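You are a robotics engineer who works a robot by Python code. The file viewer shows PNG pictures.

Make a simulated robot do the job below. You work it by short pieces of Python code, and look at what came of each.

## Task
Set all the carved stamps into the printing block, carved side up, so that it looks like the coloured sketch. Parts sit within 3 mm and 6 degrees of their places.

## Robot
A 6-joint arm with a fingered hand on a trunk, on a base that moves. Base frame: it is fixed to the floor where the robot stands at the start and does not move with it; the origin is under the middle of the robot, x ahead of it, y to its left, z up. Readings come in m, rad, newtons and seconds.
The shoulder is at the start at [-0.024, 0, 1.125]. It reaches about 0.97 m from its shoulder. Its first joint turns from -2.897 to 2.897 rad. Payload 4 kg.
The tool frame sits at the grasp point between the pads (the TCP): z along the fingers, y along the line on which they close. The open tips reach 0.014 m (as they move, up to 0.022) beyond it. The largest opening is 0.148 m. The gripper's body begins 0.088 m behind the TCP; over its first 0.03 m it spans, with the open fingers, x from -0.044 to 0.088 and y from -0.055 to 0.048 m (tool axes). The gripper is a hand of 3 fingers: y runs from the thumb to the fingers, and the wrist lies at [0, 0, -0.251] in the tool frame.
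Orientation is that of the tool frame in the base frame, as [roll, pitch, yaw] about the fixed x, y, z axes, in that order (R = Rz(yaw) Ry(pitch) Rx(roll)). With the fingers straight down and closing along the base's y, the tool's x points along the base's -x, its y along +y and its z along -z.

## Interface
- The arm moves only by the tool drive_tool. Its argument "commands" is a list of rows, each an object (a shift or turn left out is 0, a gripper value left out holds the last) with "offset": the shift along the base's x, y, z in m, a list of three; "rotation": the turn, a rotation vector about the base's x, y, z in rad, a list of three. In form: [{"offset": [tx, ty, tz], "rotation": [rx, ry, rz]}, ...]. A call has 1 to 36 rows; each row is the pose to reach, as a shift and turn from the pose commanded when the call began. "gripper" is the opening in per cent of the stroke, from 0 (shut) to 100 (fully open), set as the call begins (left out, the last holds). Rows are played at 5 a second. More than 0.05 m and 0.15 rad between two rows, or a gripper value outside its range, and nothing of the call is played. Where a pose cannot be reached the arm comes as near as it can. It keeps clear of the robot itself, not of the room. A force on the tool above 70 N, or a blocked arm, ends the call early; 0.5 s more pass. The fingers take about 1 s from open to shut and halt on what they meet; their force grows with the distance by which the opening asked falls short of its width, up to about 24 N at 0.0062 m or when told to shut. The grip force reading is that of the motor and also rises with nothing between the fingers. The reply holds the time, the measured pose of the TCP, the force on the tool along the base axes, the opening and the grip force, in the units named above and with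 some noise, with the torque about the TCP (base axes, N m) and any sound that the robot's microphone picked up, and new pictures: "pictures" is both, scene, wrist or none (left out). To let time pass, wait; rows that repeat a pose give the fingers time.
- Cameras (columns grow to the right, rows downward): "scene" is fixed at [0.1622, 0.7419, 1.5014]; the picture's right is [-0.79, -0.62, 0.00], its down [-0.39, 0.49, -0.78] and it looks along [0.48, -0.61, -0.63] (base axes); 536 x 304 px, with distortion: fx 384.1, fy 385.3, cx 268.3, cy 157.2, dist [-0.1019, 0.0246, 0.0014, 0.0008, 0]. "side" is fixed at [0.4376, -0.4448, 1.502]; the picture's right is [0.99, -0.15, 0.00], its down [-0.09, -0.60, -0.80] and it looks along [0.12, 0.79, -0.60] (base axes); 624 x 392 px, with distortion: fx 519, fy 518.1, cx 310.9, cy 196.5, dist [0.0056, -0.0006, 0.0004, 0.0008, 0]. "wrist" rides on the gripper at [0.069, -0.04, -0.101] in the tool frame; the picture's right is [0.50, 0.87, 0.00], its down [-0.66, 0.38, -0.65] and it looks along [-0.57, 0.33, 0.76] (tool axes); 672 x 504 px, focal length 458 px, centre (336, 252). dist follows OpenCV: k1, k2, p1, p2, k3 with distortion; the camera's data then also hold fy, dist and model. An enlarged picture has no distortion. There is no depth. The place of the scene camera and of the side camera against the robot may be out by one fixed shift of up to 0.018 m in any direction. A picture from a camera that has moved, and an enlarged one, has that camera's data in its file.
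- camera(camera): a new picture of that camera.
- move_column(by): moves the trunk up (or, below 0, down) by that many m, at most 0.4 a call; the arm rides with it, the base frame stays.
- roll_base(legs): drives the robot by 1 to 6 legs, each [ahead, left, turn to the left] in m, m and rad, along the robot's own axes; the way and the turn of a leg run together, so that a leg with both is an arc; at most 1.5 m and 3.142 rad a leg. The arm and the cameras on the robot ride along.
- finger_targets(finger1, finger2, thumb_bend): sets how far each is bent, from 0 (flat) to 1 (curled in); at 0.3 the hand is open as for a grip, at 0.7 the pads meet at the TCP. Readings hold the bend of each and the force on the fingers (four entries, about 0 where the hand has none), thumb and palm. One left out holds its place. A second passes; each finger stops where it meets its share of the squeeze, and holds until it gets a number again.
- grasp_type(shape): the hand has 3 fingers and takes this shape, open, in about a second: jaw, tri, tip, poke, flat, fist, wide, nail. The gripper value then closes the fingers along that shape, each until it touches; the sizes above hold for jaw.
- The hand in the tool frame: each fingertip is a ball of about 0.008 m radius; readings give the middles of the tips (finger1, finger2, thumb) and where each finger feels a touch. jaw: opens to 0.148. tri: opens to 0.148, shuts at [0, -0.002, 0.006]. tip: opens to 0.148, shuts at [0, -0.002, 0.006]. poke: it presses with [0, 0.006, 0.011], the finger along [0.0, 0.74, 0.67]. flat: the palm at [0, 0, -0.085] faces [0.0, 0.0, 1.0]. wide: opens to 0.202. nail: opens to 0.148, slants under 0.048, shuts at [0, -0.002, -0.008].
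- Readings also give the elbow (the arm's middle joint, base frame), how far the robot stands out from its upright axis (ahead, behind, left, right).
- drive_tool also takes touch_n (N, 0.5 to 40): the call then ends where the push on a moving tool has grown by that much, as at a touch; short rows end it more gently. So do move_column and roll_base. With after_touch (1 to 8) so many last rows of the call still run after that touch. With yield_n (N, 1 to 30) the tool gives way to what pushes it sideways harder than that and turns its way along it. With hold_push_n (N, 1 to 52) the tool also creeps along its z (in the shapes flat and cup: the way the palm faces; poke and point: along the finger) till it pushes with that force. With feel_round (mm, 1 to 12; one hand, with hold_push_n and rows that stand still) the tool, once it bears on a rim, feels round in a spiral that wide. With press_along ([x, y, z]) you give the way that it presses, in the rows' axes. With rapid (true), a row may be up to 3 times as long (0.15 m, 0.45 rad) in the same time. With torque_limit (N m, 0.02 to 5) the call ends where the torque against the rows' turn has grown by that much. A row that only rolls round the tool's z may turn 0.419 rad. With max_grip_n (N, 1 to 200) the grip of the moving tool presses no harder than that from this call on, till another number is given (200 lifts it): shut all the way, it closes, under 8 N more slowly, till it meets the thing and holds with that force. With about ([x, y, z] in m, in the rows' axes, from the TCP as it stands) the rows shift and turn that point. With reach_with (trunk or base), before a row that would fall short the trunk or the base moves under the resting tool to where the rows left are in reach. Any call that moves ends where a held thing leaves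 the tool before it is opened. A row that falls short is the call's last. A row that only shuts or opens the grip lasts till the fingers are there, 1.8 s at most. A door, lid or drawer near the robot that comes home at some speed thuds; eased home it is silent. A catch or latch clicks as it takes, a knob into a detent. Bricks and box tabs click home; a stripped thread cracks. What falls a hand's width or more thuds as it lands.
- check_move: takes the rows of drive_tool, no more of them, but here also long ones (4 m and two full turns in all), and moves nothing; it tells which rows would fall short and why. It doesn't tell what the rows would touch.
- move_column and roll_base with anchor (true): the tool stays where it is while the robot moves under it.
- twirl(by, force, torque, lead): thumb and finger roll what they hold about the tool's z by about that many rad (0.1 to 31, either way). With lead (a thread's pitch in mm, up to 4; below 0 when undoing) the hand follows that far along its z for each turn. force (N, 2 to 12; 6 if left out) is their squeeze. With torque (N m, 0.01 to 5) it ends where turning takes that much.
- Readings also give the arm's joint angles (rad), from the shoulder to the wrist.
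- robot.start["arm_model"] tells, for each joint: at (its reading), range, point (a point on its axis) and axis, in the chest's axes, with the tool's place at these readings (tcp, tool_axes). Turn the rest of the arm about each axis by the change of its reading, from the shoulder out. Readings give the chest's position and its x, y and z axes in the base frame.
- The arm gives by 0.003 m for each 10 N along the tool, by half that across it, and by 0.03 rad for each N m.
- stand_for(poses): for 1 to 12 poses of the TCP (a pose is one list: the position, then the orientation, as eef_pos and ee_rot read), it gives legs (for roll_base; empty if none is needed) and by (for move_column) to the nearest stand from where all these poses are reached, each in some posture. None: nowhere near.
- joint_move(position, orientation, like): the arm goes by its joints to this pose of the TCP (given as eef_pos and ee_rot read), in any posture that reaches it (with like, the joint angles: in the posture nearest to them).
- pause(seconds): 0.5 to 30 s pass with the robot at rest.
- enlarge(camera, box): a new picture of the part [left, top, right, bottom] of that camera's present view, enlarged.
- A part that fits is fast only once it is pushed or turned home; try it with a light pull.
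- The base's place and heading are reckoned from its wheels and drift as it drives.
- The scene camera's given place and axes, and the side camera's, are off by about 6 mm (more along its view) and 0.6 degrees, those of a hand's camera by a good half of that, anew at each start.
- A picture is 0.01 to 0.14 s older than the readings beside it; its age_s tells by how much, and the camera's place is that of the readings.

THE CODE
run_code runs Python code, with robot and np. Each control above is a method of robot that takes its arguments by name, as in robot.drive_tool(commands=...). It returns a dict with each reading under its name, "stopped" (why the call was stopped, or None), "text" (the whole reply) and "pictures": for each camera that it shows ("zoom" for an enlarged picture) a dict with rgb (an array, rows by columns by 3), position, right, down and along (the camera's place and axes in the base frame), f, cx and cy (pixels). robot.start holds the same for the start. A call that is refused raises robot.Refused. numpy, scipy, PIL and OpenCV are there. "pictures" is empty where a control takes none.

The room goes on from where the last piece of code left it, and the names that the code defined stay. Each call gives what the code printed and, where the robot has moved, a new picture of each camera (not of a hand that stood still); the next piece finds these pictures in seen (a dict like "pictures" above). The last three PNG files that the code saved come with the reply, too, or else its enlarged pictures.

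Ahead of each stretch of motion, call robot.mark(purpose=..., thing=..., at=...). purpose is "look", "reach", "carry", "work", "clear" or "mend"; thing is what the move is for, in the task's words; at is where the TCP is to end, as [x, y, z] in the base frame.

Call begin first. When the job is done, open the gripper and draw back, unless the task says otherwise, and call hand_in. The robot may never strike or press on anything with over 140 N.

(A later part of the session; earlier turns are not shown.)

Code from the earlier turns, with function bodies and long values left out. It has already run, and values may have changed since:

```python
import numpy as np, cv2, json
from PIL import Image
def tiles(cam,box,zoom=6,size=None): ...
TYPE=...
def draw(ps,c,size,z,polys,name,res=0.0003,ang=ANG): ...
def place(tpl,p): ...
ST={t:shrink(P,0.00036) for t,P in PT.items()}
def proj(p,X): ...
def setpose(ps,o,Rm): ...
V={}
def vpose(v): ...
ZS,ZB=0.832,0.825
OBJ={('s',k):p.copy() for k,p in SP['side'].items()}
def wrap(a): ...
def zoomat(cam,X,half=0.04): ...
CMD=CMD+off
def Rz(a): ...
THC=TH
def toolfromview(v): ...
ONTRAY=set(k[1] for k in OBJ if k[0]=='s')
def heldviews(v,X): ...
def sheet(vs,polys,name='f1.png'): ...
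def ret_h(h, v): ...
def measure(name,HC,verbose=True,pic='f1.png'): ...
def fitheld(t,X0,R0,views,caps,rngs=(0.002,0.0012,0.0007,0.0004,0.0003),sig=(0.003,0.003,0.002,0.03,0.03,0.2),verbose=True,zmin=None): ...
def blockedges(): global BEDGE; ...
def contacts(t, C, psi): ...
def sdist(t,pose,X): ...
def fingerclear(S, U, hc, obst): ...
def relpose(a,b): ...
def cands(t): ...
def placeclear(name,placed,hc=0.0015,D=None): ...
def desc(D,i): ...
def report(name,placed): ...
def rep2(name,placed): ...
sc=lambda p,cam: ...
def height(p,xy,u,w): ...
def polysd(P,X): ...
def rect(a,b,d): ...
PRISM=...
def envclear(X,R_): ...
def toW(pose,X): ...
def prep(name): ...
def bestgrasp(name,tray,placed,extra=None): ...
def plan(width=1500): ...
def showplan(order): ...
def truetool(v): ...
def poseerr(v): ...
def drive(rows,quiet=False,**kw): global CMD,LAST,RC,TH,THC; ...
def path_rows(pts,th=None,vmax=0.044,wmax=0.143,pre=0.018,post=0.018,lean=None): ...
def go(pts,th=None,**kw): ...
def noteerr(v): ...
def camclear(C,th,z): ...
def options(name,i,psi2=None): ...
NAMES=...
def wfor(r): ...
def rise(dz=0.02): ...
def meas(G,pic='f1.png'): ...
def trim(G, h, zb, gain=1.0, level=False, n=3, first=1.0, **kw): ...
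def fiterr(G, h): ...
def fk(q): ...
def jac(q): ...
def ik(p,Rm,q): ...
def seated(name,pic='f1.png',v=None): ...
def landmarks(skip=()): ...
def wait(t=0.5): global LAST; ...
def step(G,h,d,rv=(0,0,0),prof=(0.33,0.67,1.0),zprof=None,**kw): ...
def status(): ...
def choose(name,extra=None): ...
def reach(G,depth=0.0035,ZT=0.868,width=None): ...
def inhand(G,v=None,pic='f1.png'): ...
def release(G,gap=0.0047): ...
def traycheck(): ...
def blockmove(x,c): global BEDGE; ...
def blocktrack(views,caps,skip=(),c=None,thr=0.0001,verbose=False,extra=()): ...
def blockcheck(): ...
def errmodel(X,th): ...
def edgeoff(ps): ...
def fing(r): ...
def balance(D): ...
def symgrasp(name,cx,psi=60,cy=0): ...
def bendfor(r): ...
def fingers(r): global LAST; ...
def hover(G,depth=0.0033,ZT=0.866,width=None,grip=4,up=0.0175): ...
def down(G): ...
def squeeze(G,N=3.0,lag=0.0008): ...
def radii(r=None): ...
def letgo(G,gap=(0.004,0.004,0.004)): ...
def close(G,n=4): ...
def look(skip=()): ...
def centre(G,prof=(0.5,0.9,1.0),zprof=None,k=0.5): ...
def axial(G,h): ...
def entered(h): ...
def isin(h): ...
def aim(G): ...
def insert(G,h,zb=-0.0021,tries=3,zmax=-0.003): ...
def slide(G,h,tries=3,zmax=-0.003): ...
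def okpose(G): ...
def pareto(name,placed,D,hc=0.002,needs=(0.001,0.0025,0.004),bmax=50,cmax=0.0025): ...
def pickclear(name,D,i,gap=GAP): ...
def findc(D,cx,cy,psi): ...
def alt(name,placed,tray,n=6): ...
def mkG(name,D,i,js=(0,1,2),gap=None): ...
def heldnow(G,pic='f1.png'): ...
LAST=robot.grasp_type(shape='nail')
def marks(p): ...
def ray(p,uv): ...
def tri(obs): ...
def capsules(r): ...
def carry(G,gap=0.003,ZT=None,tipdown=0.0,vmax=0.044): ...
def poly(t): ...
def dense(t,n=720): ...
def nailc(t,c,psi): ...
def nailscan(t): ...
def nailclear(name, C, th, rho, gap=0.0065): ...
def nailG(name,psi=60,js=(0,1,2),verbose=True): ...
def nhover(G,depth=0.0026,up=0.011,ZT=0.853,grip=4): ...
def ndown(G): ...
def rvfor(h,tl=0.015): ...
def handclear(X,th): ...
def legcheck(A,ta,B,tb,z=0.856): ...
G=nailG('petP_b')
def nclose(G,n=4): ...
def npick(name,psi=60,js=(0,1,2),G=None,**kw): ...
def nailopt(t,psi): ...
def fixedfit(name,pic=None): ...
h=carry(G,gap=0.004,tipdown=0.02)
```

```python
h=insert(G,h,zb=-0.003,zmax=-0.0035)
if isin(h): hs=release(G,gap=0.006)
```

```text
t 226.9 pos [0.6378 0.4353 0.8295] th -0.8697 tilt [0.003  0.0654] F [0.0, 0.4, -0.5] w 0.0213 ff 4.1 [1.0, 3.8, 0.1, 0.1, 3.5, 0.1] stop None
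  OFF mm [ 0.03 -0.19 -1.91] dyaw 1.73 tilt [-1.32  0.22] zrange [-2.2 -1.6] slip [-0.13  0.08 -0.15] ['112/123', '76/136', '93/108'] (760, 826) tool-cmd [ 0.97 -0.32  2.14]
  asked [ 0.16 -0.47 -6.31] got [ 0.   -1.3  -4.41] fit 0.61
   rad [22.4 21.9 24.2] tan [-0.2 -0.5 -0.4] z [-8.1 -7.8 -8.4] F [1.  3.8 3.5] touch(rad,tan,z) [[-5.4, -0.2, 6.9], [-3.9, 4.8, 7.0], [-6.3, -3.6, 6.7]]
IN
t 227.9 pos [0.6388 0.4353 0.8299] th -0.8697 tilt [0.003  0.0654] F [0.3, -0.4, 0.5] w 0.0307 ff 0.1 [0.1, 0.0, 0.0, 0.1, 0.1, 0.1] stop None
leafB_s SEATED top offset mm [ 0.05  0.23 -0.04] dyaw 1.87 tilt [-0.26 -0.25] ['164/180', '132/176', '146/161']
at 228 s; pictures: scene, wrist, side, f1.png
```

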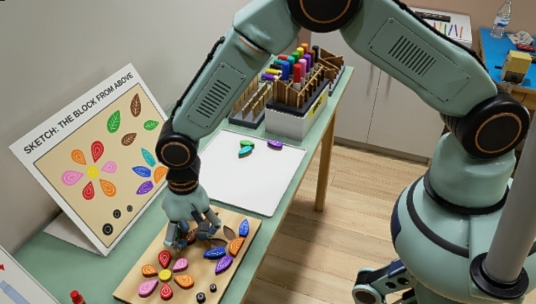

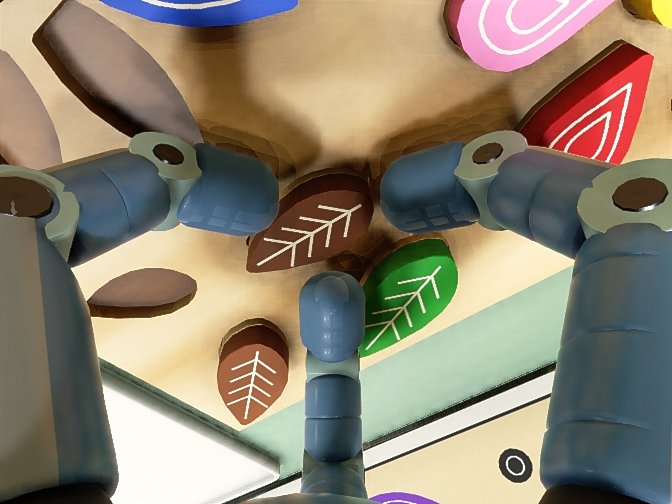

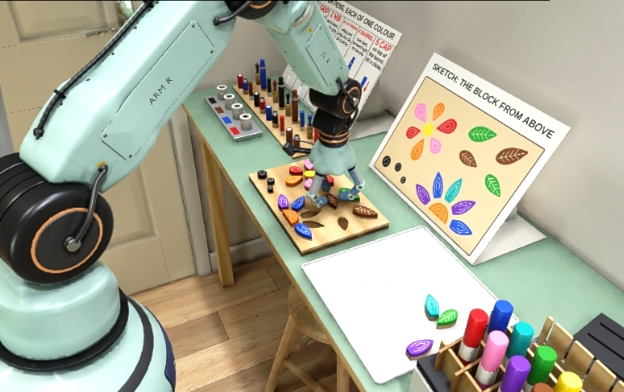

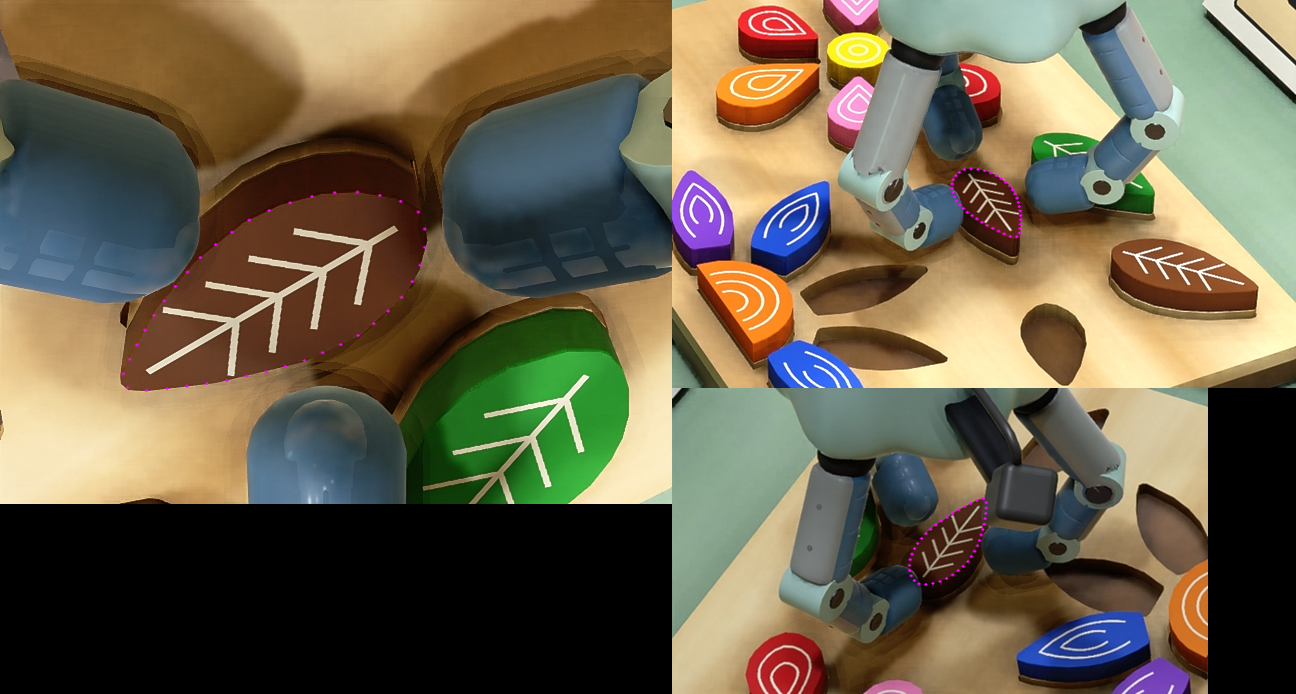

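```python
traycheck()
import io,contextlib
for n in ('ray3','leafG_s','ray4'):
    for psi in (36,42,48,54,60,66,72,78,84):
        with contextlib.redirect_stdout(io.StringIO()):
            try: g=nailG(n,psi)
            except Exception as e: g=None
        if g is None: continue
        print(n,psi,'j',g['j'],'t1 %.2f t2 %.2f env %.4f cam %.3f'%(g['t1'],g['t2'],g['env'],g['cc']),{gp:{k:float(x) for k,x in nailclear(n,g['C1'],g['t1'],g['rho'],gp).items()} for gp in (0.0045,0.006)})
print([(np.round(P,3).tolist(),z) for P,z in PRISM][:4])
ps=setpose(tiles('side',[380,270,500,380]),*vpose(V['side']))
im=draw(ps,np.array([0.74,0.075]),(0.18,0.18),ZS,[place(ST[TYPE[k]],OBJ[('s',k)]) for k in ONTRAY],'a.png',res=0.00025)
```

```text
tray: unchanged
ray3 36 j 1 t1 -0.55 t2 -1.70 env 0.0666 cam 0.129 {0.0045: {'leafG_s': 1.1}, 0.006: {'leafG_s': 1.0}}
ray3 42 j 1 t1 -0.44 t2 -1.59 env 0.0609 cam 0.122 {0.0045: {'leafG_s': 2.9}, 0.006: {'leafG_s': 2.8}}
ray3 48 j 1 t1 -0.34 t2 -1.49 env 0.0563 cam 0.112 {0.0045: {'leafG_s': 2.1}, 0.006: {'leafG_s': 2.0}}
ray3 54 j 1 t1 -0.23 t2 -1.38 env 0.0524 cam 0.102 {0.0045: {'leafG_s': -1.7}, 0.006: {'leafG_s': -1.7}}
ray3 60 j 1 t1 -0.13 t2 -1.28 env 0.0496 cam 0.093 {0.0045: {'leafG_s': -5.3}, 0.006: {'leafG_s': -5.7}}
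ray3 66 j 1 t1 -0.02 t2 -1.17 env 0.0470 cam 0.084 {0.0045: {'leafG_s': -8.8}, 0.006: {'leafG_s': -8.8}}
ray3 72 j 1 t1 0.08 t2 -1.07 env 0.0453 cam 0.076 {0.0045: {'leafG_s': -10.6}, 0.006: {'leafG_s': -11.1}}
ray3 78 j 1 t1 0.19 t2 -0.97 env 0.0447 cam 0.068 {0.0045: {'leafG_s': -12.5}, 0.006: {'leafG_s': -13.0}}
ray3 84 j 1 t1 0.29 t2 -0.86 env 0.0453 cam 0.061 {0.0045: {'leafG_s': -14.3}, 0.006: {'leafG_s': -14.2}}
leafG_s 36 j 0 t1 -0.53 t2 0.57 env 0.0367 cam 0.101 {0.0045: {'ray3': -7.1}, 0.006: {'ray3': -8.0}}
leafG_s 42 j 0 t1 -0.42 t2 0.68 env 0.0333 cam 0.094 {0.0045: {'ray3': -8.6}, 0.006: {'ray3': -9.6}}
leafG_s 48 j 0 t1 -0.32 t2 0.78 env 0.0305 cam 0.086 {0.0045: {'ray3': -10.3}, 0.006: {'ray3': -11.5}}
leafG_s 54 j 0 t1 -0.21 t2 0.89 env 0.0282 cam 0.078 {0.0045: {'ray3': -12.0}, 0.006: {'ray3': -13.4}}
leafG_s 60 j 0 t1 -0.11 t2 0.99 env 0.0265 cam 0.070 {0.0045: {'ray3': -13.8}, 0.006: {'ray3': -15.2}}
leafG_s 66 j 2 t1 -2.10 t2 -1.00 env 0.0254 cam 0.129 {0.0045: {'ray3': -15.1}, 0.006: {'ray3': -15.7}}
leafG_s 72 j 2 t1 -1.99 t2 -0.89 env 0.0249 cam 0.137 {0.0045: {'ray3': -15.1}, 0.006: {'ray3': -15.6}}
leafG_s 78 j 2 t1 -1.89 t2 -0.79 env 0.0250 cam 0.146 {0.0045: {'ray3': -12.7}, 0.006: {'ray3': -12.9}}
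leafG_s 84 j 2 t1 -1.78 t2 -0.68 env 0.0256 cam 0.150 {0.0045: {'ray3': -9.7}, 0.006: {'ray3': -9.8}}
ray4 36 j 1 t1 -1.71 t2 -2.36 env -0.0073 cam 0.118 {0.0045: {}, 0.006: {}}
ray4 42 j 1 t1 -1.60 t2 -2.26 env -0.0069 cam 0.116 {0.0045: {}, 0.006: {}}
ray4 48 j 1 t1 -1.50 t2 -2.15 env -0.0059 cam 0.113 {0.0045: {}, 0.006: {}}
ray4 54 j 1 t1 -1.40 t2 -2.05 env -0.0042 cam 0.110 {0.0045: {}, 0.006: {}}
ray4 60 j 1 t1 -1.29 t2 -1.94 env -0.0019 cam 0.106 {0.0045: {}, 0.006: {}}
ray4 66 j 1 t1 -1.19 t2 -1.84 env 0.0010 cam 0.102 {0.0045: {}, 0.006: {}}
ray4 72 j 1 t1 -1.08 t2 -1.73 env 0.0045 cam 0.097 {0.0045: {}, 0.006: {}}
ray4 78 j 1 t1 -0.98 t2 -1.63 env 0.0085 cam 0.092 {0.0045: {}, 0.006: {}}
ray4 84 j 1 t1 -0.87 t2 -1.52 env 0.0131 cam 0.087 {0.0045: {}, 0.006: {}}
[([[0.663, -0.038], [0.783, -0.009], [0.855, -0.248], [0.735, -0.277]], 0.9), ([[0.685, -0.048], [0.775, -0.026], [0.838, -0.237], [0.748, -0.259]], 0.985), ([[0.7, -0.058], [0.762, -0.043], [0.819, -0.235], [0.757, -0.25]], 1.023), ([[0.811, 0.0], [0.905, 0.031], [0.977, -0.208], [0.883, -0.239]], 0.825)]
at 228 s; pictures: a.png
```

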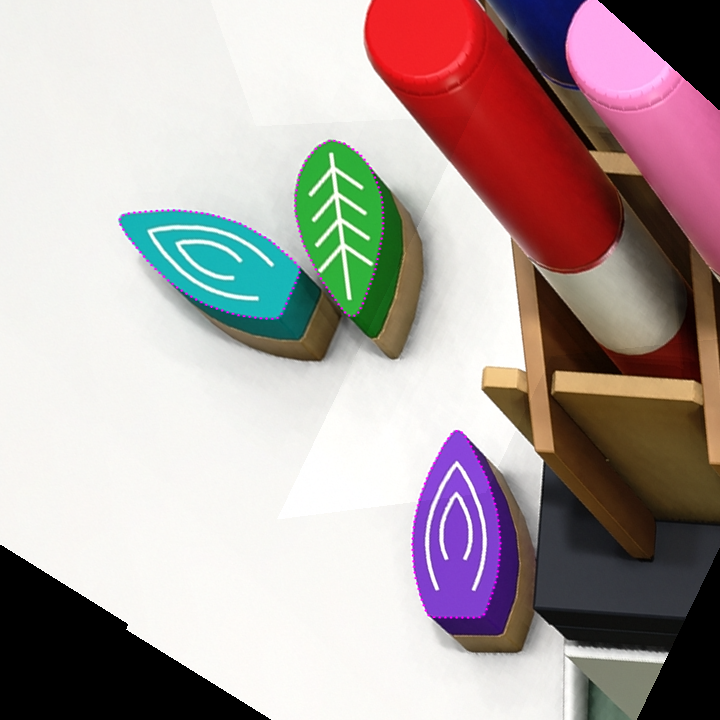

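```python
G=nailG('ray3',45); G['gap']=0.0055
print(legcheck(CMD,THC,G['C1'],G['t1']),legcheck(G['C1'],G['t1'],G['C2'],G['t2']))
print([(np.round(q[0]*1000,1),np.round(q[1]*1000,1),round(q[3]*1000,1),round(q[4])) for q in nailc('ray',nailopt('ray',45)[0],np.radians(45))])
v=nhover(G,up=0.009)
assert np.linalg.norm(G['off'][:2])<0.0035
v=ndown(G); print(fing(LAST)); o,Rt=truetool(v); print(nailclear('ray3',o[:2],THC,G['rho'],0.0055))
zw=robot.enlarge(camera='wrist',box=[166,90,506,345])
```

```text
ray3 c [-7.3  2.5] rho 14.8 pos [0.75 0.11] tray room {'leafG_s': np.float64(3.8)}
   j 1 t1 -0.39 t2 -1.54 cam 0.117 env 0.059 cost 2.14
   j 0 t1 -2.49 t2 -3.64 cam 0.121 env 0.059 cost 3.47
[0.059 0.124] [0.059 0.124]
[(np.float64(15.1), array([6.7, 9.8]), np.float64(-4.7), 32), (np.float64(13.5), array([-20.3,   6.1]), np.float64(-0.1), 0), (np.float64(14.9), array([  1. , -10.7]), np.float64(4.6), -9)]
t 230.7 pos [0.747  0.1121 0.8298] th -0.3946 tilt [-0.0012  0.0022] F [0.6, 0.0, -0.6] w 0.0312 ff 0.1 [0.0, 0.1, 0.0, 0.0, 0.0, 0.0] stop None
  hand err mm [-0.16  2.19  3.27] mrad [ 2.4 -2.9 -3.7]
  off from grasp pose mm [-1.86  2.52 11.54] (243, 287)
t 231.5 pos [0.7496 0.1079 0.8198] th -0.3946 tilt [0.0006 0.0015] F [0.9, -1.0, -0.4] w 0.0312 ff 0.1 [0.0, 0.0, 0.0, 0.0, 0.0, 0.1] stop None
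  off from grasp pose mm [-0.01  0.15 -0.82] err [0.55 1.1  1.39] (276, 298)
rad [27.5 27.9 27.7] tan [0.4 0.1 0.2] z [-8.2 -8.5 -8.1] F [0. 0. 0.]
{'leafG_s': np.float64(3.9)}
at 232 s; pictures: scene, wrist, side, 1448_zoom.png, 1449_zoom.png, 1450_zoom.png
```

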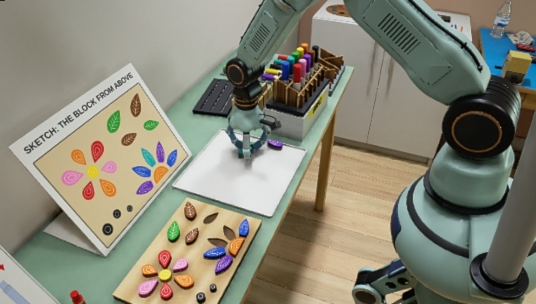

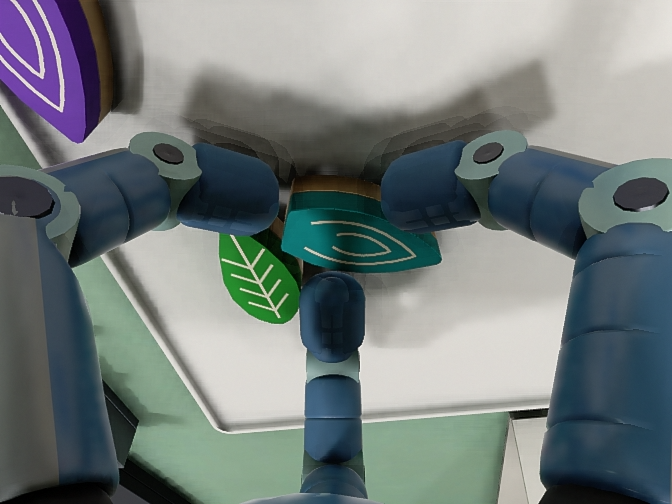

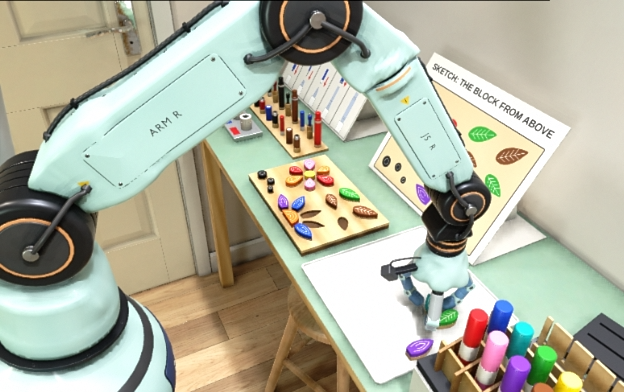

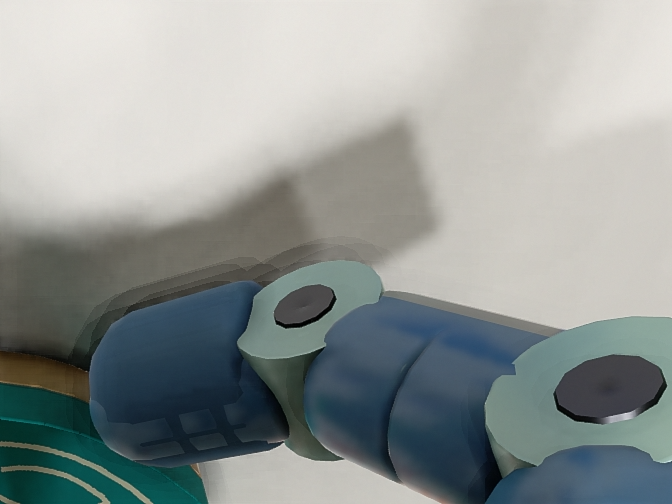

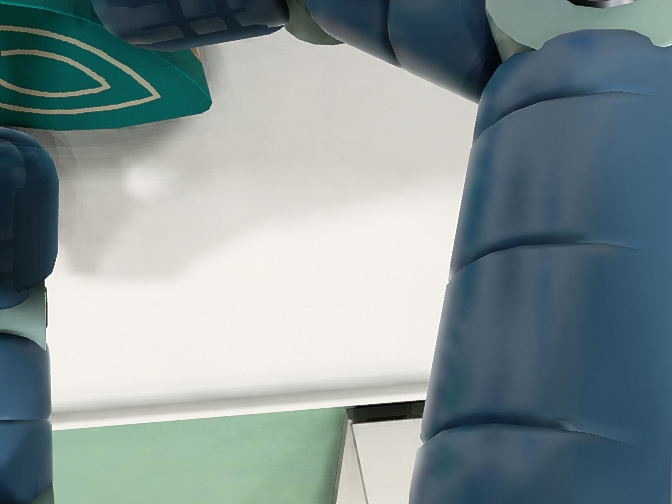

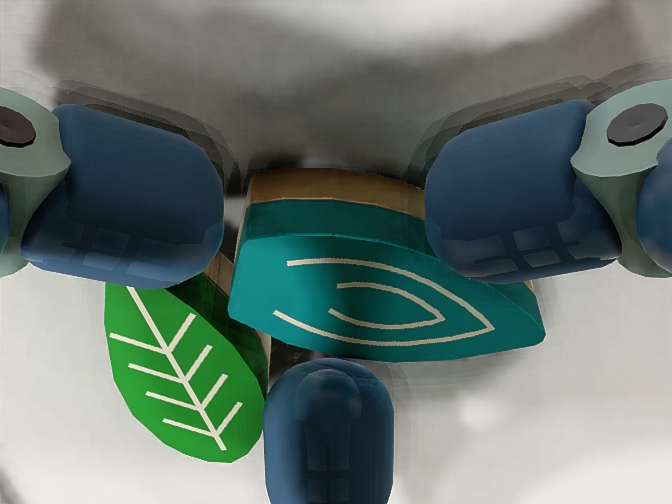

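```python
h=nclose(G)
```

```text
t 232.5 pos [0.7494 0.108  0.82  ] th -0.3946 tilt [0.0006 0.0015] F [0.3, -0.9, 0.9] w 0.0231 ff 3.6 [3.3, 3.6, 0.1, 0.1, 1.7, 0.0] stop None
   rad [23.  23.9 22.5] tan [-0.5  1.6 -0.1] z [-7.5 -8.1 -8.4] F [3.3 3.6 1.7] touch(rad,tan,z) [[-5.4, 3.8, 7.2], [-4.7, -4.3, 5.4], [-6.0, 1.1, 5.1]] [0.31, 0.24, 0.4]
  in hand: moved mm [-0.06 -0.19 -0.19] yaw -1.19 tilt [-0.04 -0.77] tool [-0.53  7.4  -3.22] ['144/156', '36/49', '95/138']
  top below tip points 4.8 OK
at 233 s; pictures: scene, wrist, side, f1.png
```

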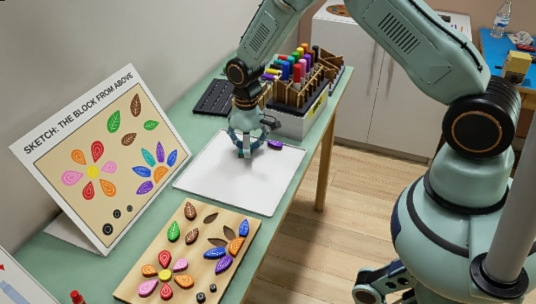

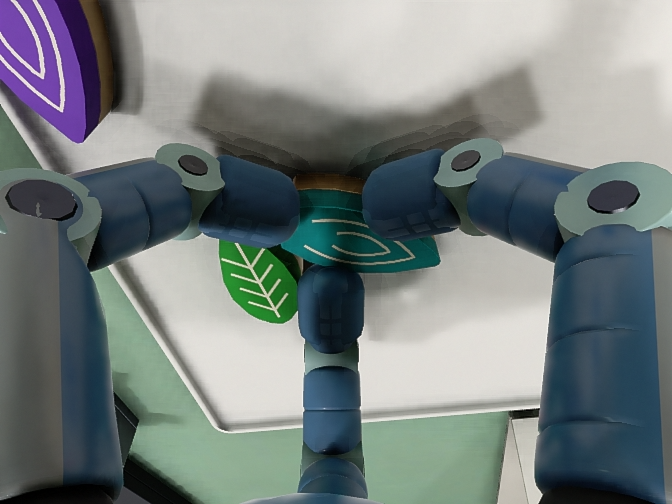

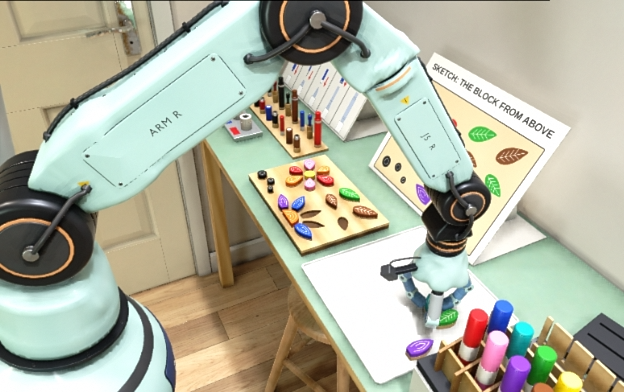

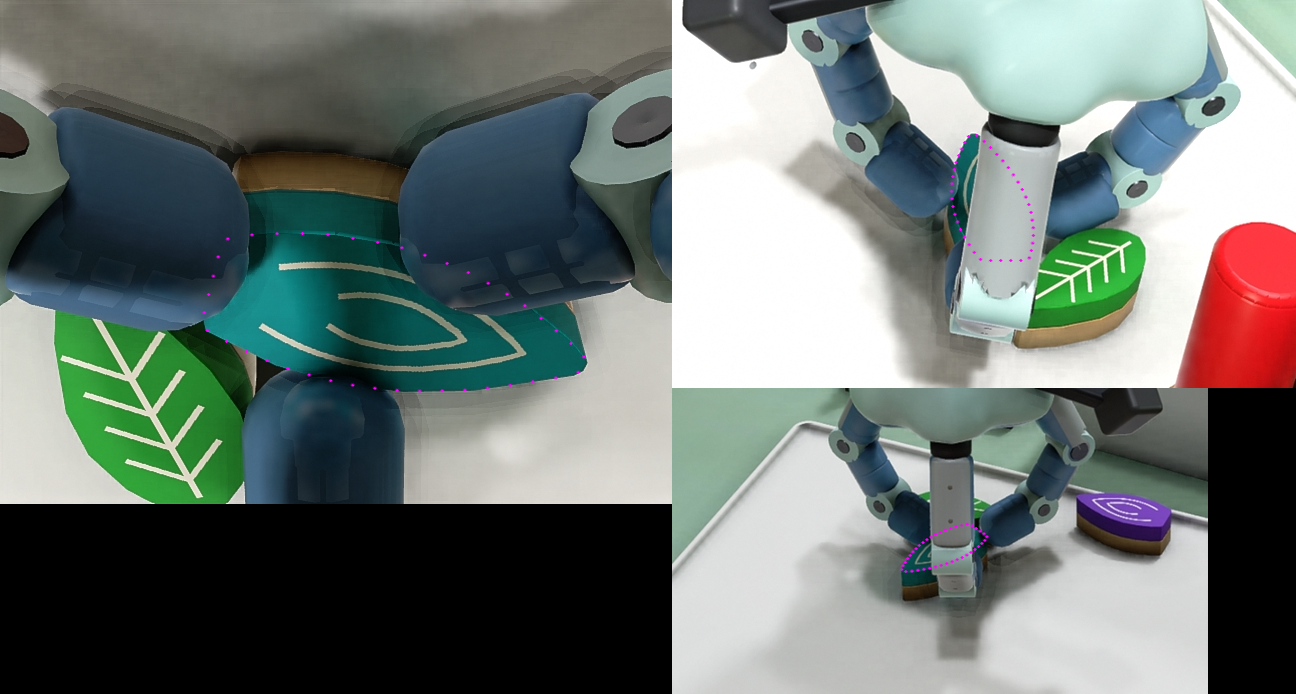

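```python
def liftcheck(G):
    robot.mark(purpose='carry',thing=NAMES[G['name']],at=(CMD+[0,0,0.004]).tolist()); y0=np.arctan2(G['HT']['R'][1,0],G['HT']['R'][0,0])
    r=drive([{'offset':[0,0,0.002]},{'offset':[0,0,0.004]},{'offset':[0,0,0.004]}]); print(fing(r))
    h=heldnow(G); print(h['frac'],np.round(G['HT']['X']*1000,2),'twist %.2f'%np.degrees(wrap(np.arctan2(G['HT']['R'][1,0],G['HT']['R'][0,0])-y0))); return h
h=liftcheck(G)
```

```text
t 233.4 pos [0.7487 0.1089 0.8207] th -0.3946 tilt [0.0006 0.0015] F [0.3, 0.5, -0.5] w 0.0231 ff 3.8 [3.6, 3.7, 0.0, 0.0, 1.4, 0.1] stop None
rad [22.5 23.9 22.5] tan [-1.4  1.6 -0.1] z [-8.3 -8.1 -8.4] F [3.6 3.7 1.4] touch(rad,tan,z) [[-5.3, 4.9, 7.3], [-5.5, -4.5, 5.8], [-5.2, 0.1, 5.7]]
  slip (stamp axes) mm [-0.3   0.15 -0.02] z over tray 2.9 tilt [-0.99 -1.94] ['144/147', '34/36', '91/126']
0.8705501618122977 [-0.46  7.07 -3.18] twist -0.22
at 233 s; pictures: scene, wrist, side, f1.png
```

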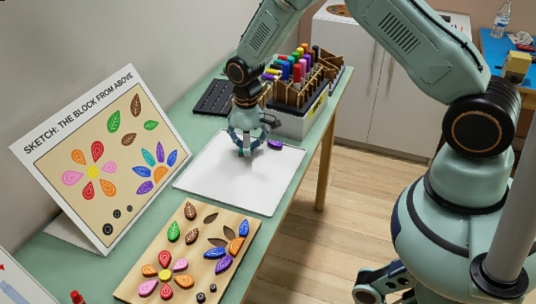

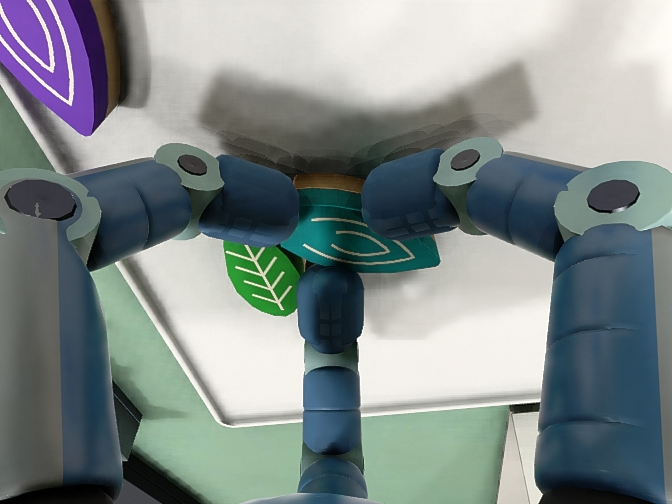

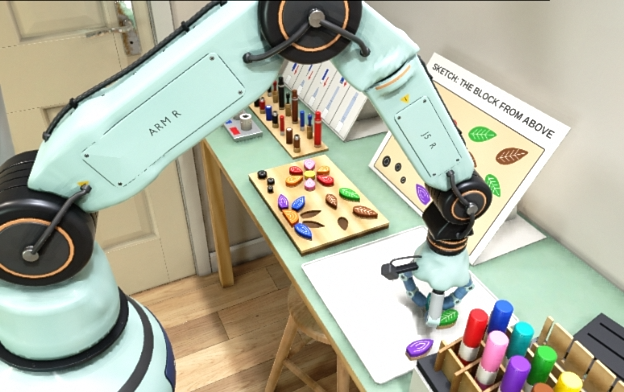

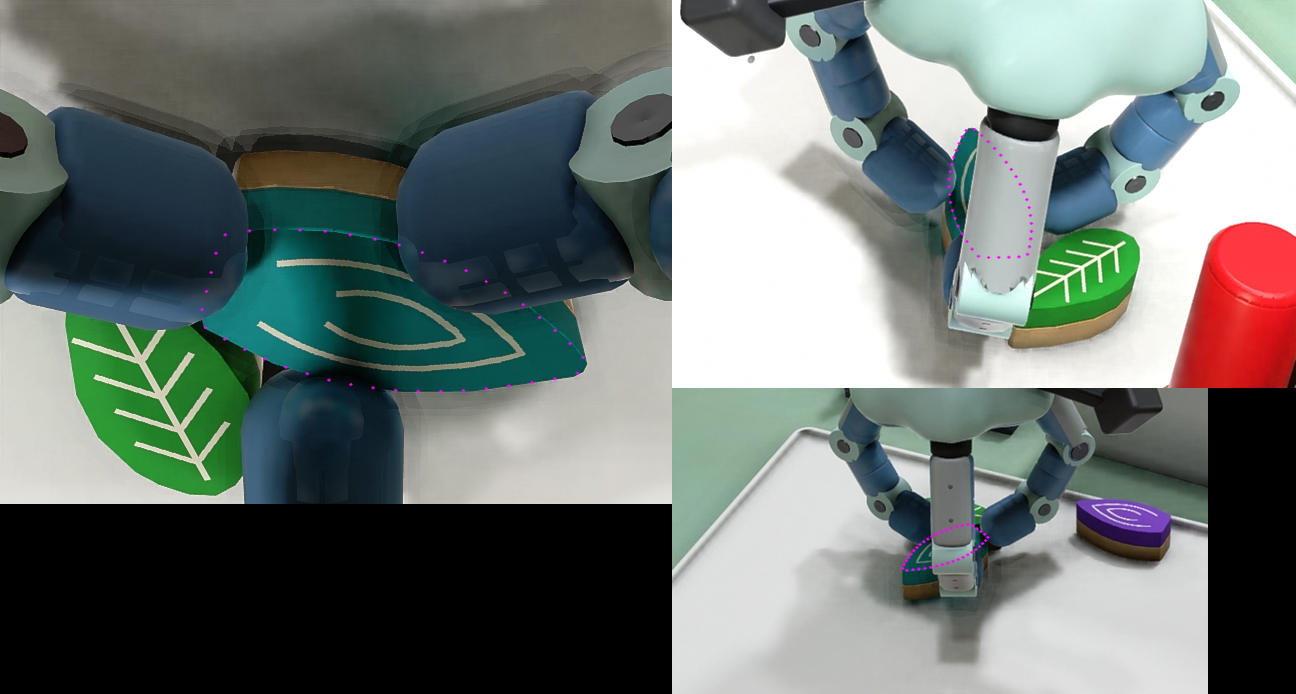

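```python
h=carry(G,gap=0.004,tipdown=0.015)
```

```text
t 236.4 pos [0.5797 0.3992 0.8369] th -1.5307 tilt [-0.0484 -0.0049] F [-1.2, -0.9, -0.8] w 0.0228 ff 4.0 [3.3, 3.7, 0.0, 0.0, 1.2, 0.0] stop None
   rad [22.5 23.9 22.5] tan [-1.4  1.6 -0.1] z [-8.3 -8.1 -8.4] F [3.3 3.7 1.2] touch(rad,tan,z) [[-5.2, 4.7, 7.9], [-4.9, -4.2, 5.7], [-5.0, -0.4, 6.2]]
  OFF mm [-0.14  0.18  4.71] dyaw -2.10 tilt [-0.62 -1.01] zrange [4.3 5.1] slip [-0.03 -0.23 -0.19] ['139/153', '125/170', '98/142'] (726, 808) tool-cmd [ 0.44 -1.19  1.78]
  hand err mm [ 0.44 -1.19  1.78] mrad [-0.2 -1.6 -0.5]
at 236 s; pictures: scene, wrist, side, f1.png
```

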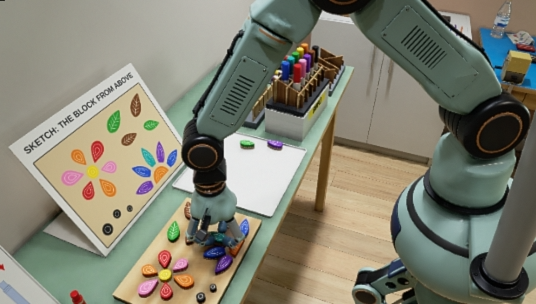

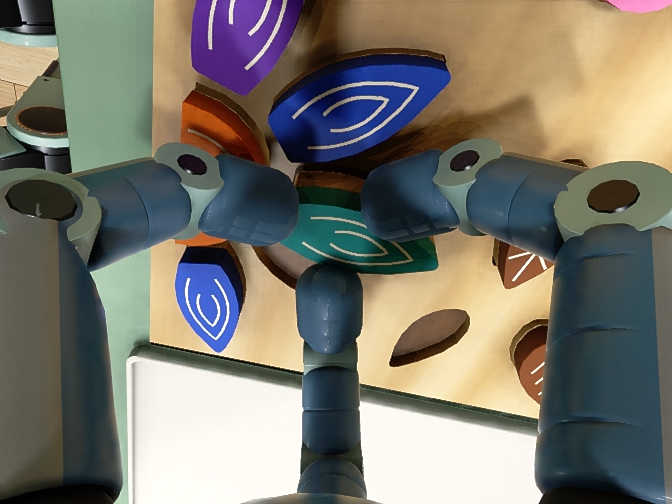

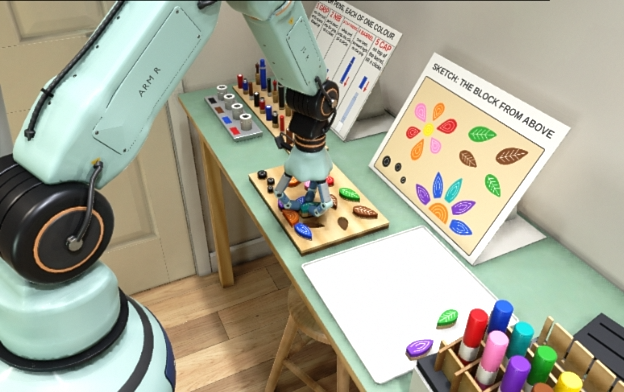

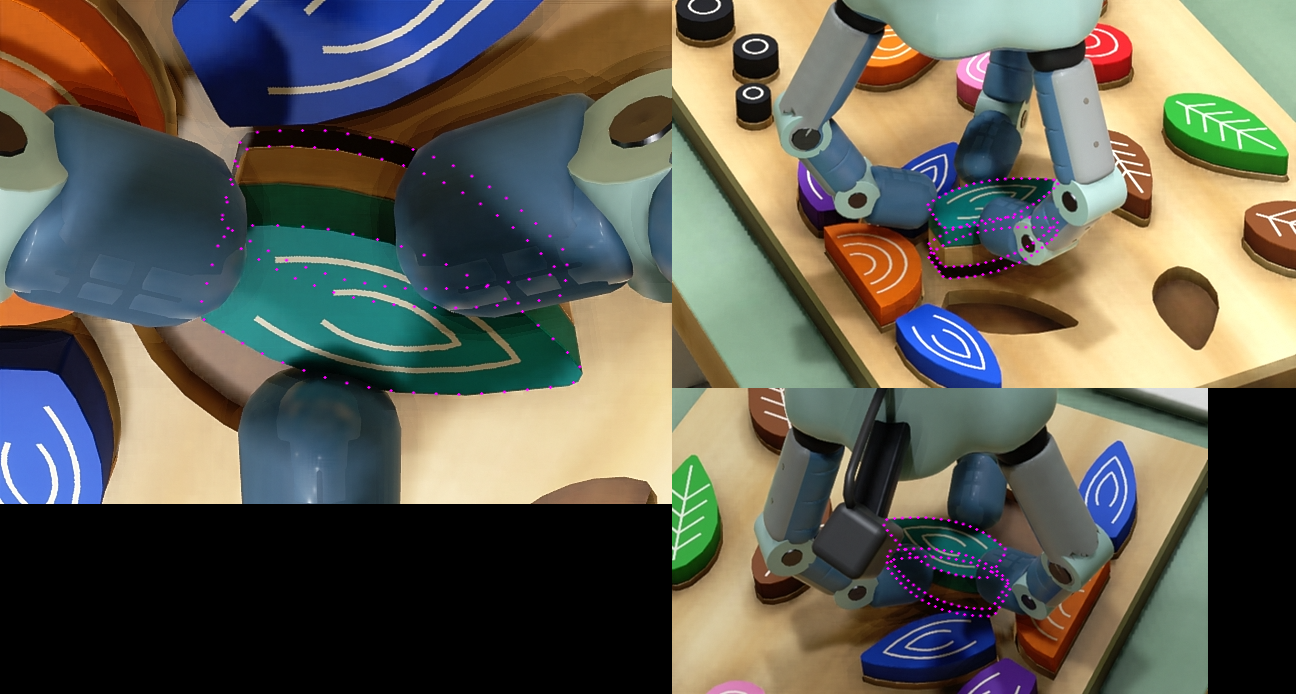

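```python
h=insert(G,h,zb=-0.0026,zmax=-0.003)
if isin(h): hs=release(G,gap=0.006)
```

```text
t 237.8 pos [0.5796 0.3992 0.8299] th -1.4976 tilt [-0.0541 -0.022 ] F [-0.2, 1.2, 1.5] w 0.0232 ff 4.1 [4.2, 4.2, 0.0, 0.0, 1.5, 0.0] stop None
  OFF mm [ 0.81 -0.09 -0.85] dyaw 0.30 tilt [-1.33  0.62] zrange [-1.3 -0.3] slip [-0.44  0.29  0.51] ['122/129', '98/138', '97/112'] (723, 828) tool-cmd [ 1.63 -0.87  2.79]
  asked [-0.03 -0.66 -7.05] got [ 1.16 -0.34 -6.04] fit 0.77
   rad [22.5 24.3 22.5] tan [-1.4  1.  -0.1] z [-8.3 -8.4 -8.4] F [4.2 4.2 1.5] touch(rad,tan,z) [[-6.0, 4.6, 7.1], [-6.3, -4.0, 5.3], [-5.1, 0.3, 7.3]]
t 238.8 pos [0.5784 0.3998 0.8285] th -1.4976 tilt [-0.0541 -0.022 ] F [0.3, 0.3, 0.2] w 0.0225 ff 3.7 [3.0, 3.1, 0.0, 0.0, 0.5, 0.0] stop None
  OFF mm [-0.17 -0.28 -3.89] dyaw -0.69 tilt [-3.45 -0.32] zrange [-5.2 -2.3] slip [ 0.03 -0.51 -0.38] ['122/127', '92/139', '79/99'] (717, 827) tool-cmd [ 0.88 -0.93  1.31]
  asked [-0.92  0.09 -1.2 ] got [-1.67  0.03 -2.68] fit 0.30
IN
t 239.9 pos [0.5784 0.3998 0.8287] th -1.4976 tilt [-0.0541 -0.022 ] F [0.2, -0.6, -0.3] w 0.0324 ff 0.0 [0.0, 0.0, 0.1, 0.1, 0.1, 0.0] stop None
ray3 SEATED top offset mm [-0.34 -0.31 -0.03] dyaw -0.81 tilt [ 0.36 -0.31] ['181/194', '121/150', '133/183']
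at 240 s; pictures: scene, wrist, side, f1.png
```

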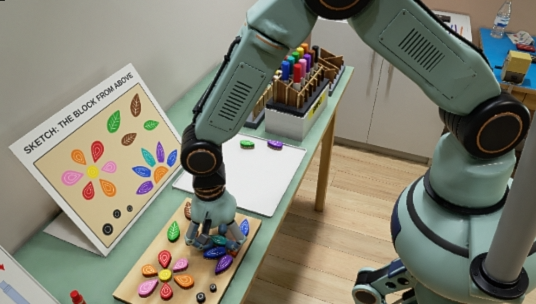

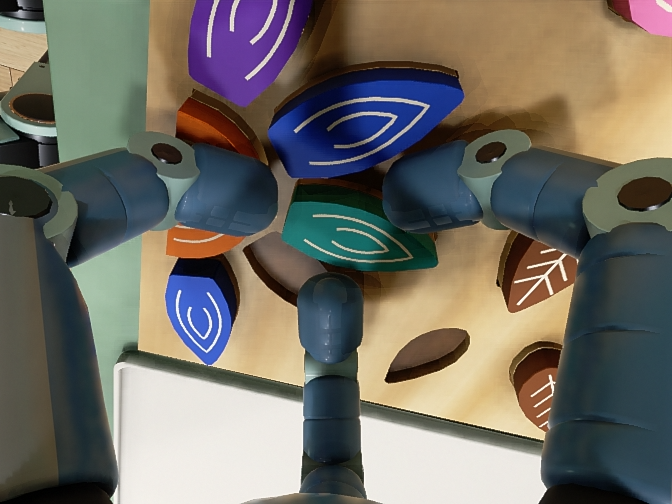

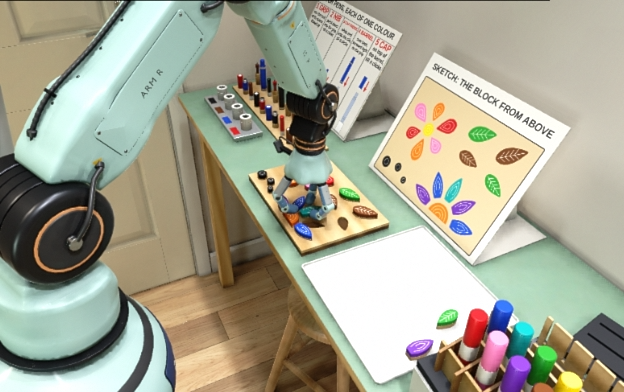

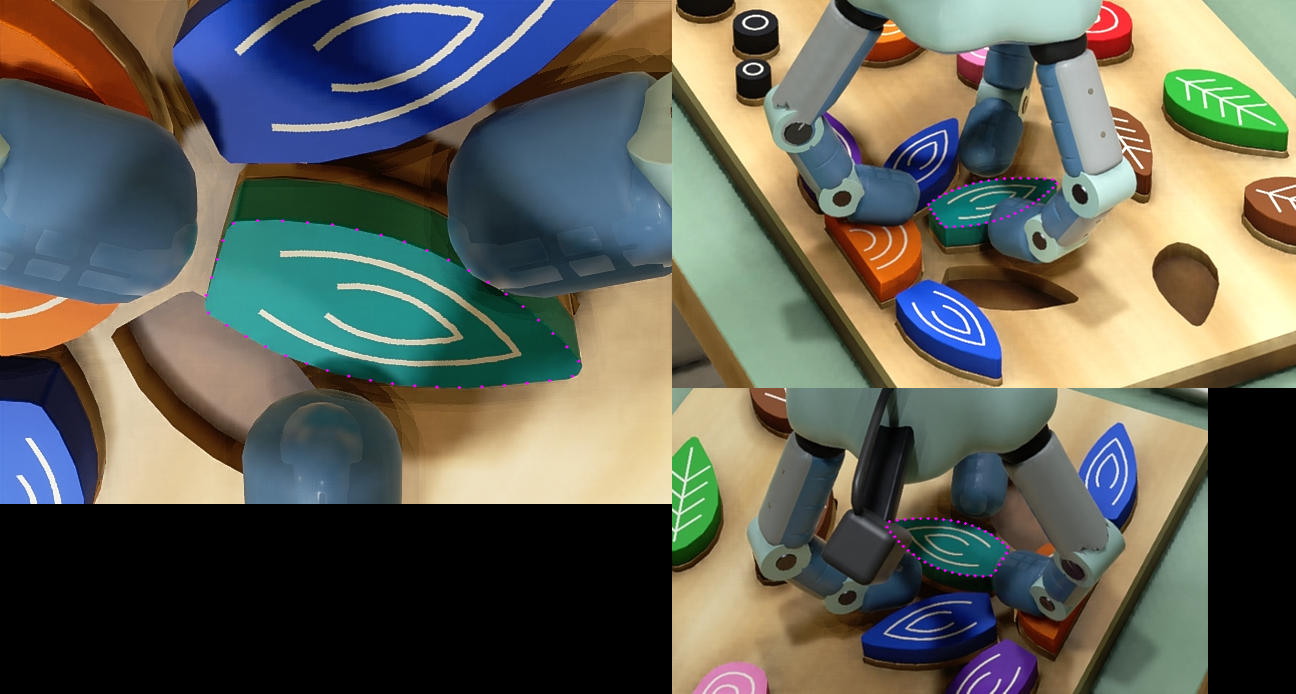

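```python
traycheck(); h=npick('leafG_s')
pw=setpose([robot.camera(camera='wrist')['pictures']['wrist']],*vpose(h['v']))[0]
def boxlines(p,name):
    im=p['rgb'].copy()
    for (P,zt),z0,col in zip(PRISM[:2],(0.8025,0.9),((255,0,0),(255,255,0))):
        P=np.array(P)
        for z in (z0,zt):
            for a,b in zip(P,np.roll(P,-1,0)):
                X=np.c_[np.linspace(a,b,60),np.full(60,z)]; ok=(X-p['position'])@p['along']>0.02
                for u in proj(p,X[ok]):
                    if abs(u).max()<5000: cv2.circle(im,(int(u[0]),int(u[1])),1,col,-1)
        for a in P:
            X=np.c_[np.tile(a,(30,1)),np.linspace(z0,zt,30)]; ok=(X-p['position'])@p['along']>0.02
            if ok.any():
                for u in proj(p,X[ok]):
                    if abs(u).max()<5000: cv2.circle(im,(int(u[0]),int(u[1])),1,col,-1)
    Image.fromarray(im).save(name)
boxlines(pw,'a.png'); boxlines(zoomat('scene',np.array([0.72,-0.02,0.88]),0.16),'b.png')
```

```text
tray: unchanged
leafG_s c [-7.  0.] rho 14.1 pos [0.778 0.092] tray room {}
   j 2 t1 -2.20 t2 -1.10 cam 0.121 env 0.026 cost 1.97
   j 0 t1 -0.11 t2 0.99 cam 0.070 env 0.026 cost 2.94
   j 1 t1 -4.29 t2 -3.20 cam 0.045 env 0.026 cost 4.49
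  room on the way [0.026 0.137] [0.026 0.137]
t 242.9 pos [0.776  0.0935 0.829 ] th -2.1976 tilt [-0.0039 -0.0009] F [0.3, -0.1, -0.2] w 0.0325 ff 0.0 [0.0, 0.0, 0.0, 0.1, 0.0, 0.0] stop None
  hand err mm [ 0.02 -1.38  0.09] mrad [-3.8  5.2 -0.6]
  off from grasp pose mm [-0.96 -0.37 10.15] (223, 234)
t 243.9 pos [0.7764 0.0929 0.8182] th -2.1976 tilt [-0.005  -0.0025] F [-0.6, -0.1, -0.1] w 0.0325 ff 0.1 [0.0, 0.0, 0.1, 0.1, 0.0, 0.0] stop None
  off from grasp pose mm [0.27 0.13 0.39] err [ 0.76 -0.94  1.01] (223, 232)
t 245.4 pos [0.7764 0.0942 0.8173] th -2.1976 tilt [-0.0022 -0.0021] F [0.4, 1.0, 0.3] w 0.0234 ff 3.0 [1.8, 2.1, 0.0, 0.1, 1.9, 0.0] stop None
   rad [23.  23.  23.9] tan [-0.2  1.1 -1. ] z [-9.1 -8.  -7.3] F [1.8 2.1 1.9] touch(rad,tan,z) [[-7.0, -0.6, 5.3], [-5.1, 3.4, 6.5], [-5.1, -3.2, 5.9]] [0.15, 0.25, 1.13]
  WEAK view (99, 101) [-0.2  0.2  0.1  0.3 -0.   0.7]
  in hand: moved mm [-1.53  1.36  0.29] yaw 0.44 tilt [0.15 0.38] tool [-5.54 -5.26 -3.82] ['155/175', '152/183', '100/122']
  top below tip points 4.3 OK
at 245 s; pictures: scene, wrist, side, f1.png, a.png, b.png
```

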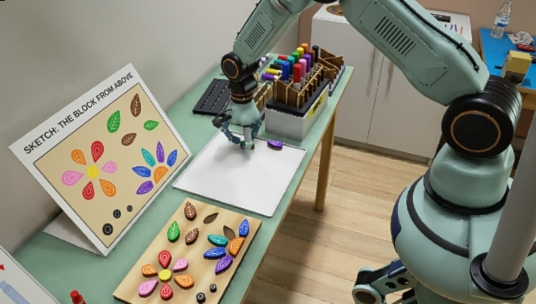

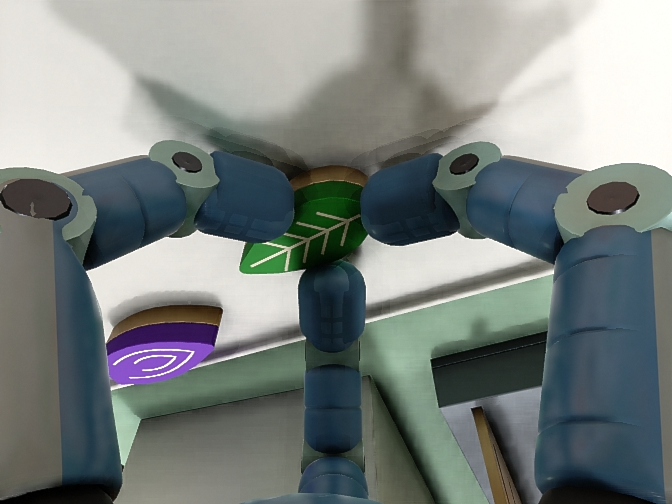

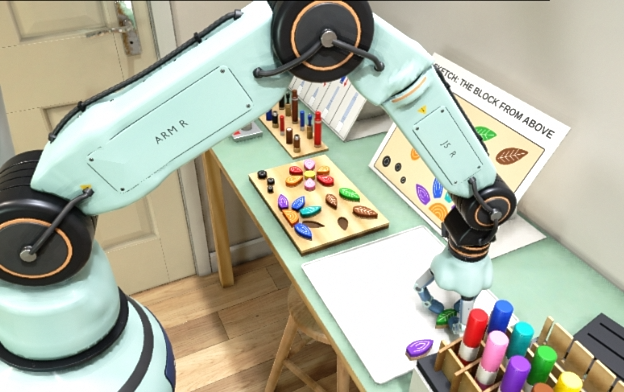

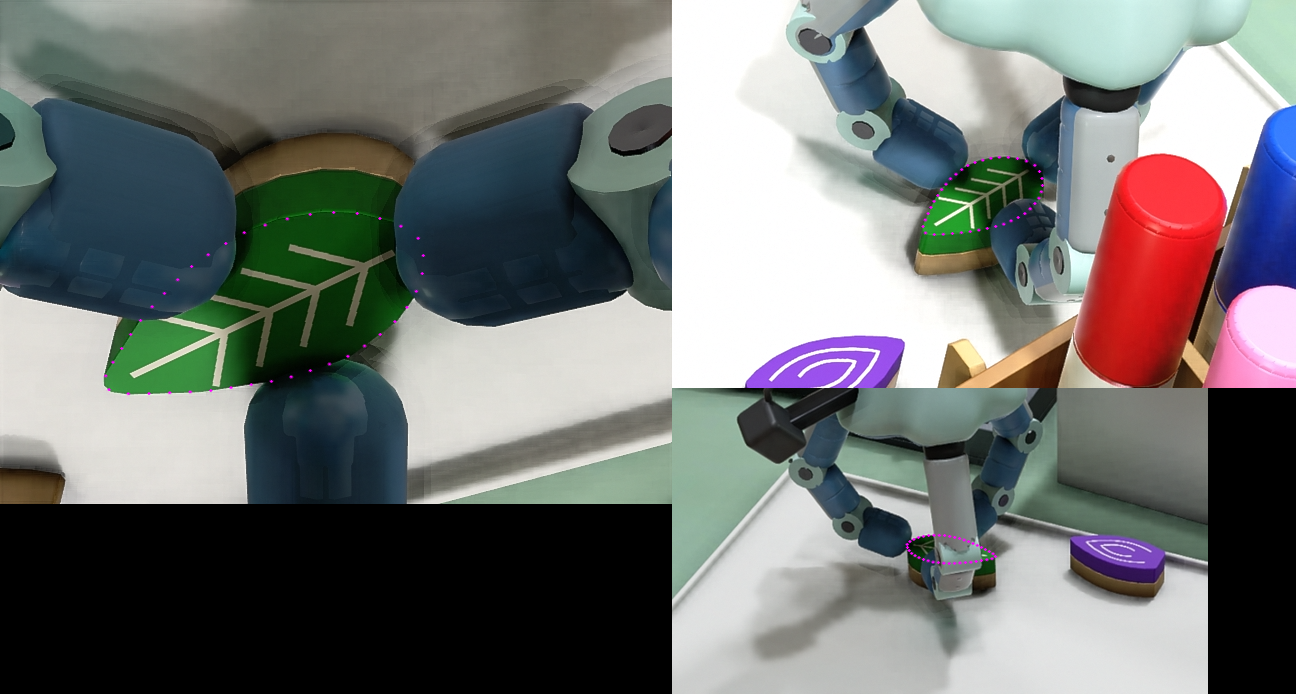

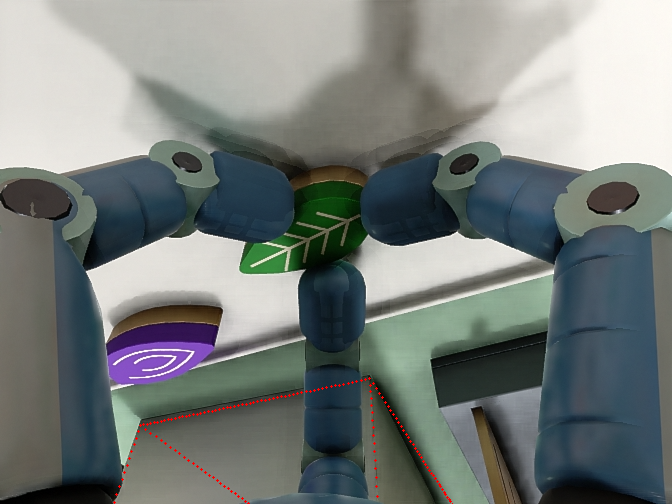

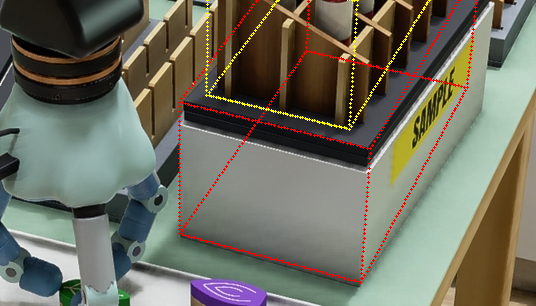

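```python
h=carry(G,gap=0.0045,tipdown=0.035)
```

```text
t 248.4 pos [0.652  0.3668 0.8354] th -1.1080 tilt [-0.003   0.0342] F [0.8, -0.1, 0.0] w 0.0233 ff 2.9 [0.6, 2.4, 0.0, 0.0, 2.6, 0.0] stop None
   rad [21.3 22.2 23.3] tan [-1.5 -0.   0.2] z [-7.1 -7.5 -9. ] F [0.6 2.4 2.6] touch(rad,tan,z) [[-4.7, 0.8, 6.4], [-4.9, 3.7, 7.1], [-4.6, -5.2, 7.7]]
  OFF mm [ 0.13 -0.44  2.74] dyaw 1.38 tilt [2.87 1.77] zrange [1.9 3.6] slip [ 0.55  0.01 -1.08] ['153/164', '143/197', '128/149'] (468, 492) tool-cmd [ 1.7  -0.15  0.24]
  hand err mm [ 1.7  -0.15  0.24] mrad [-3.6  1.5 -0.3]
at 248 s; pictures: scene, wrist, side, f1.png
```

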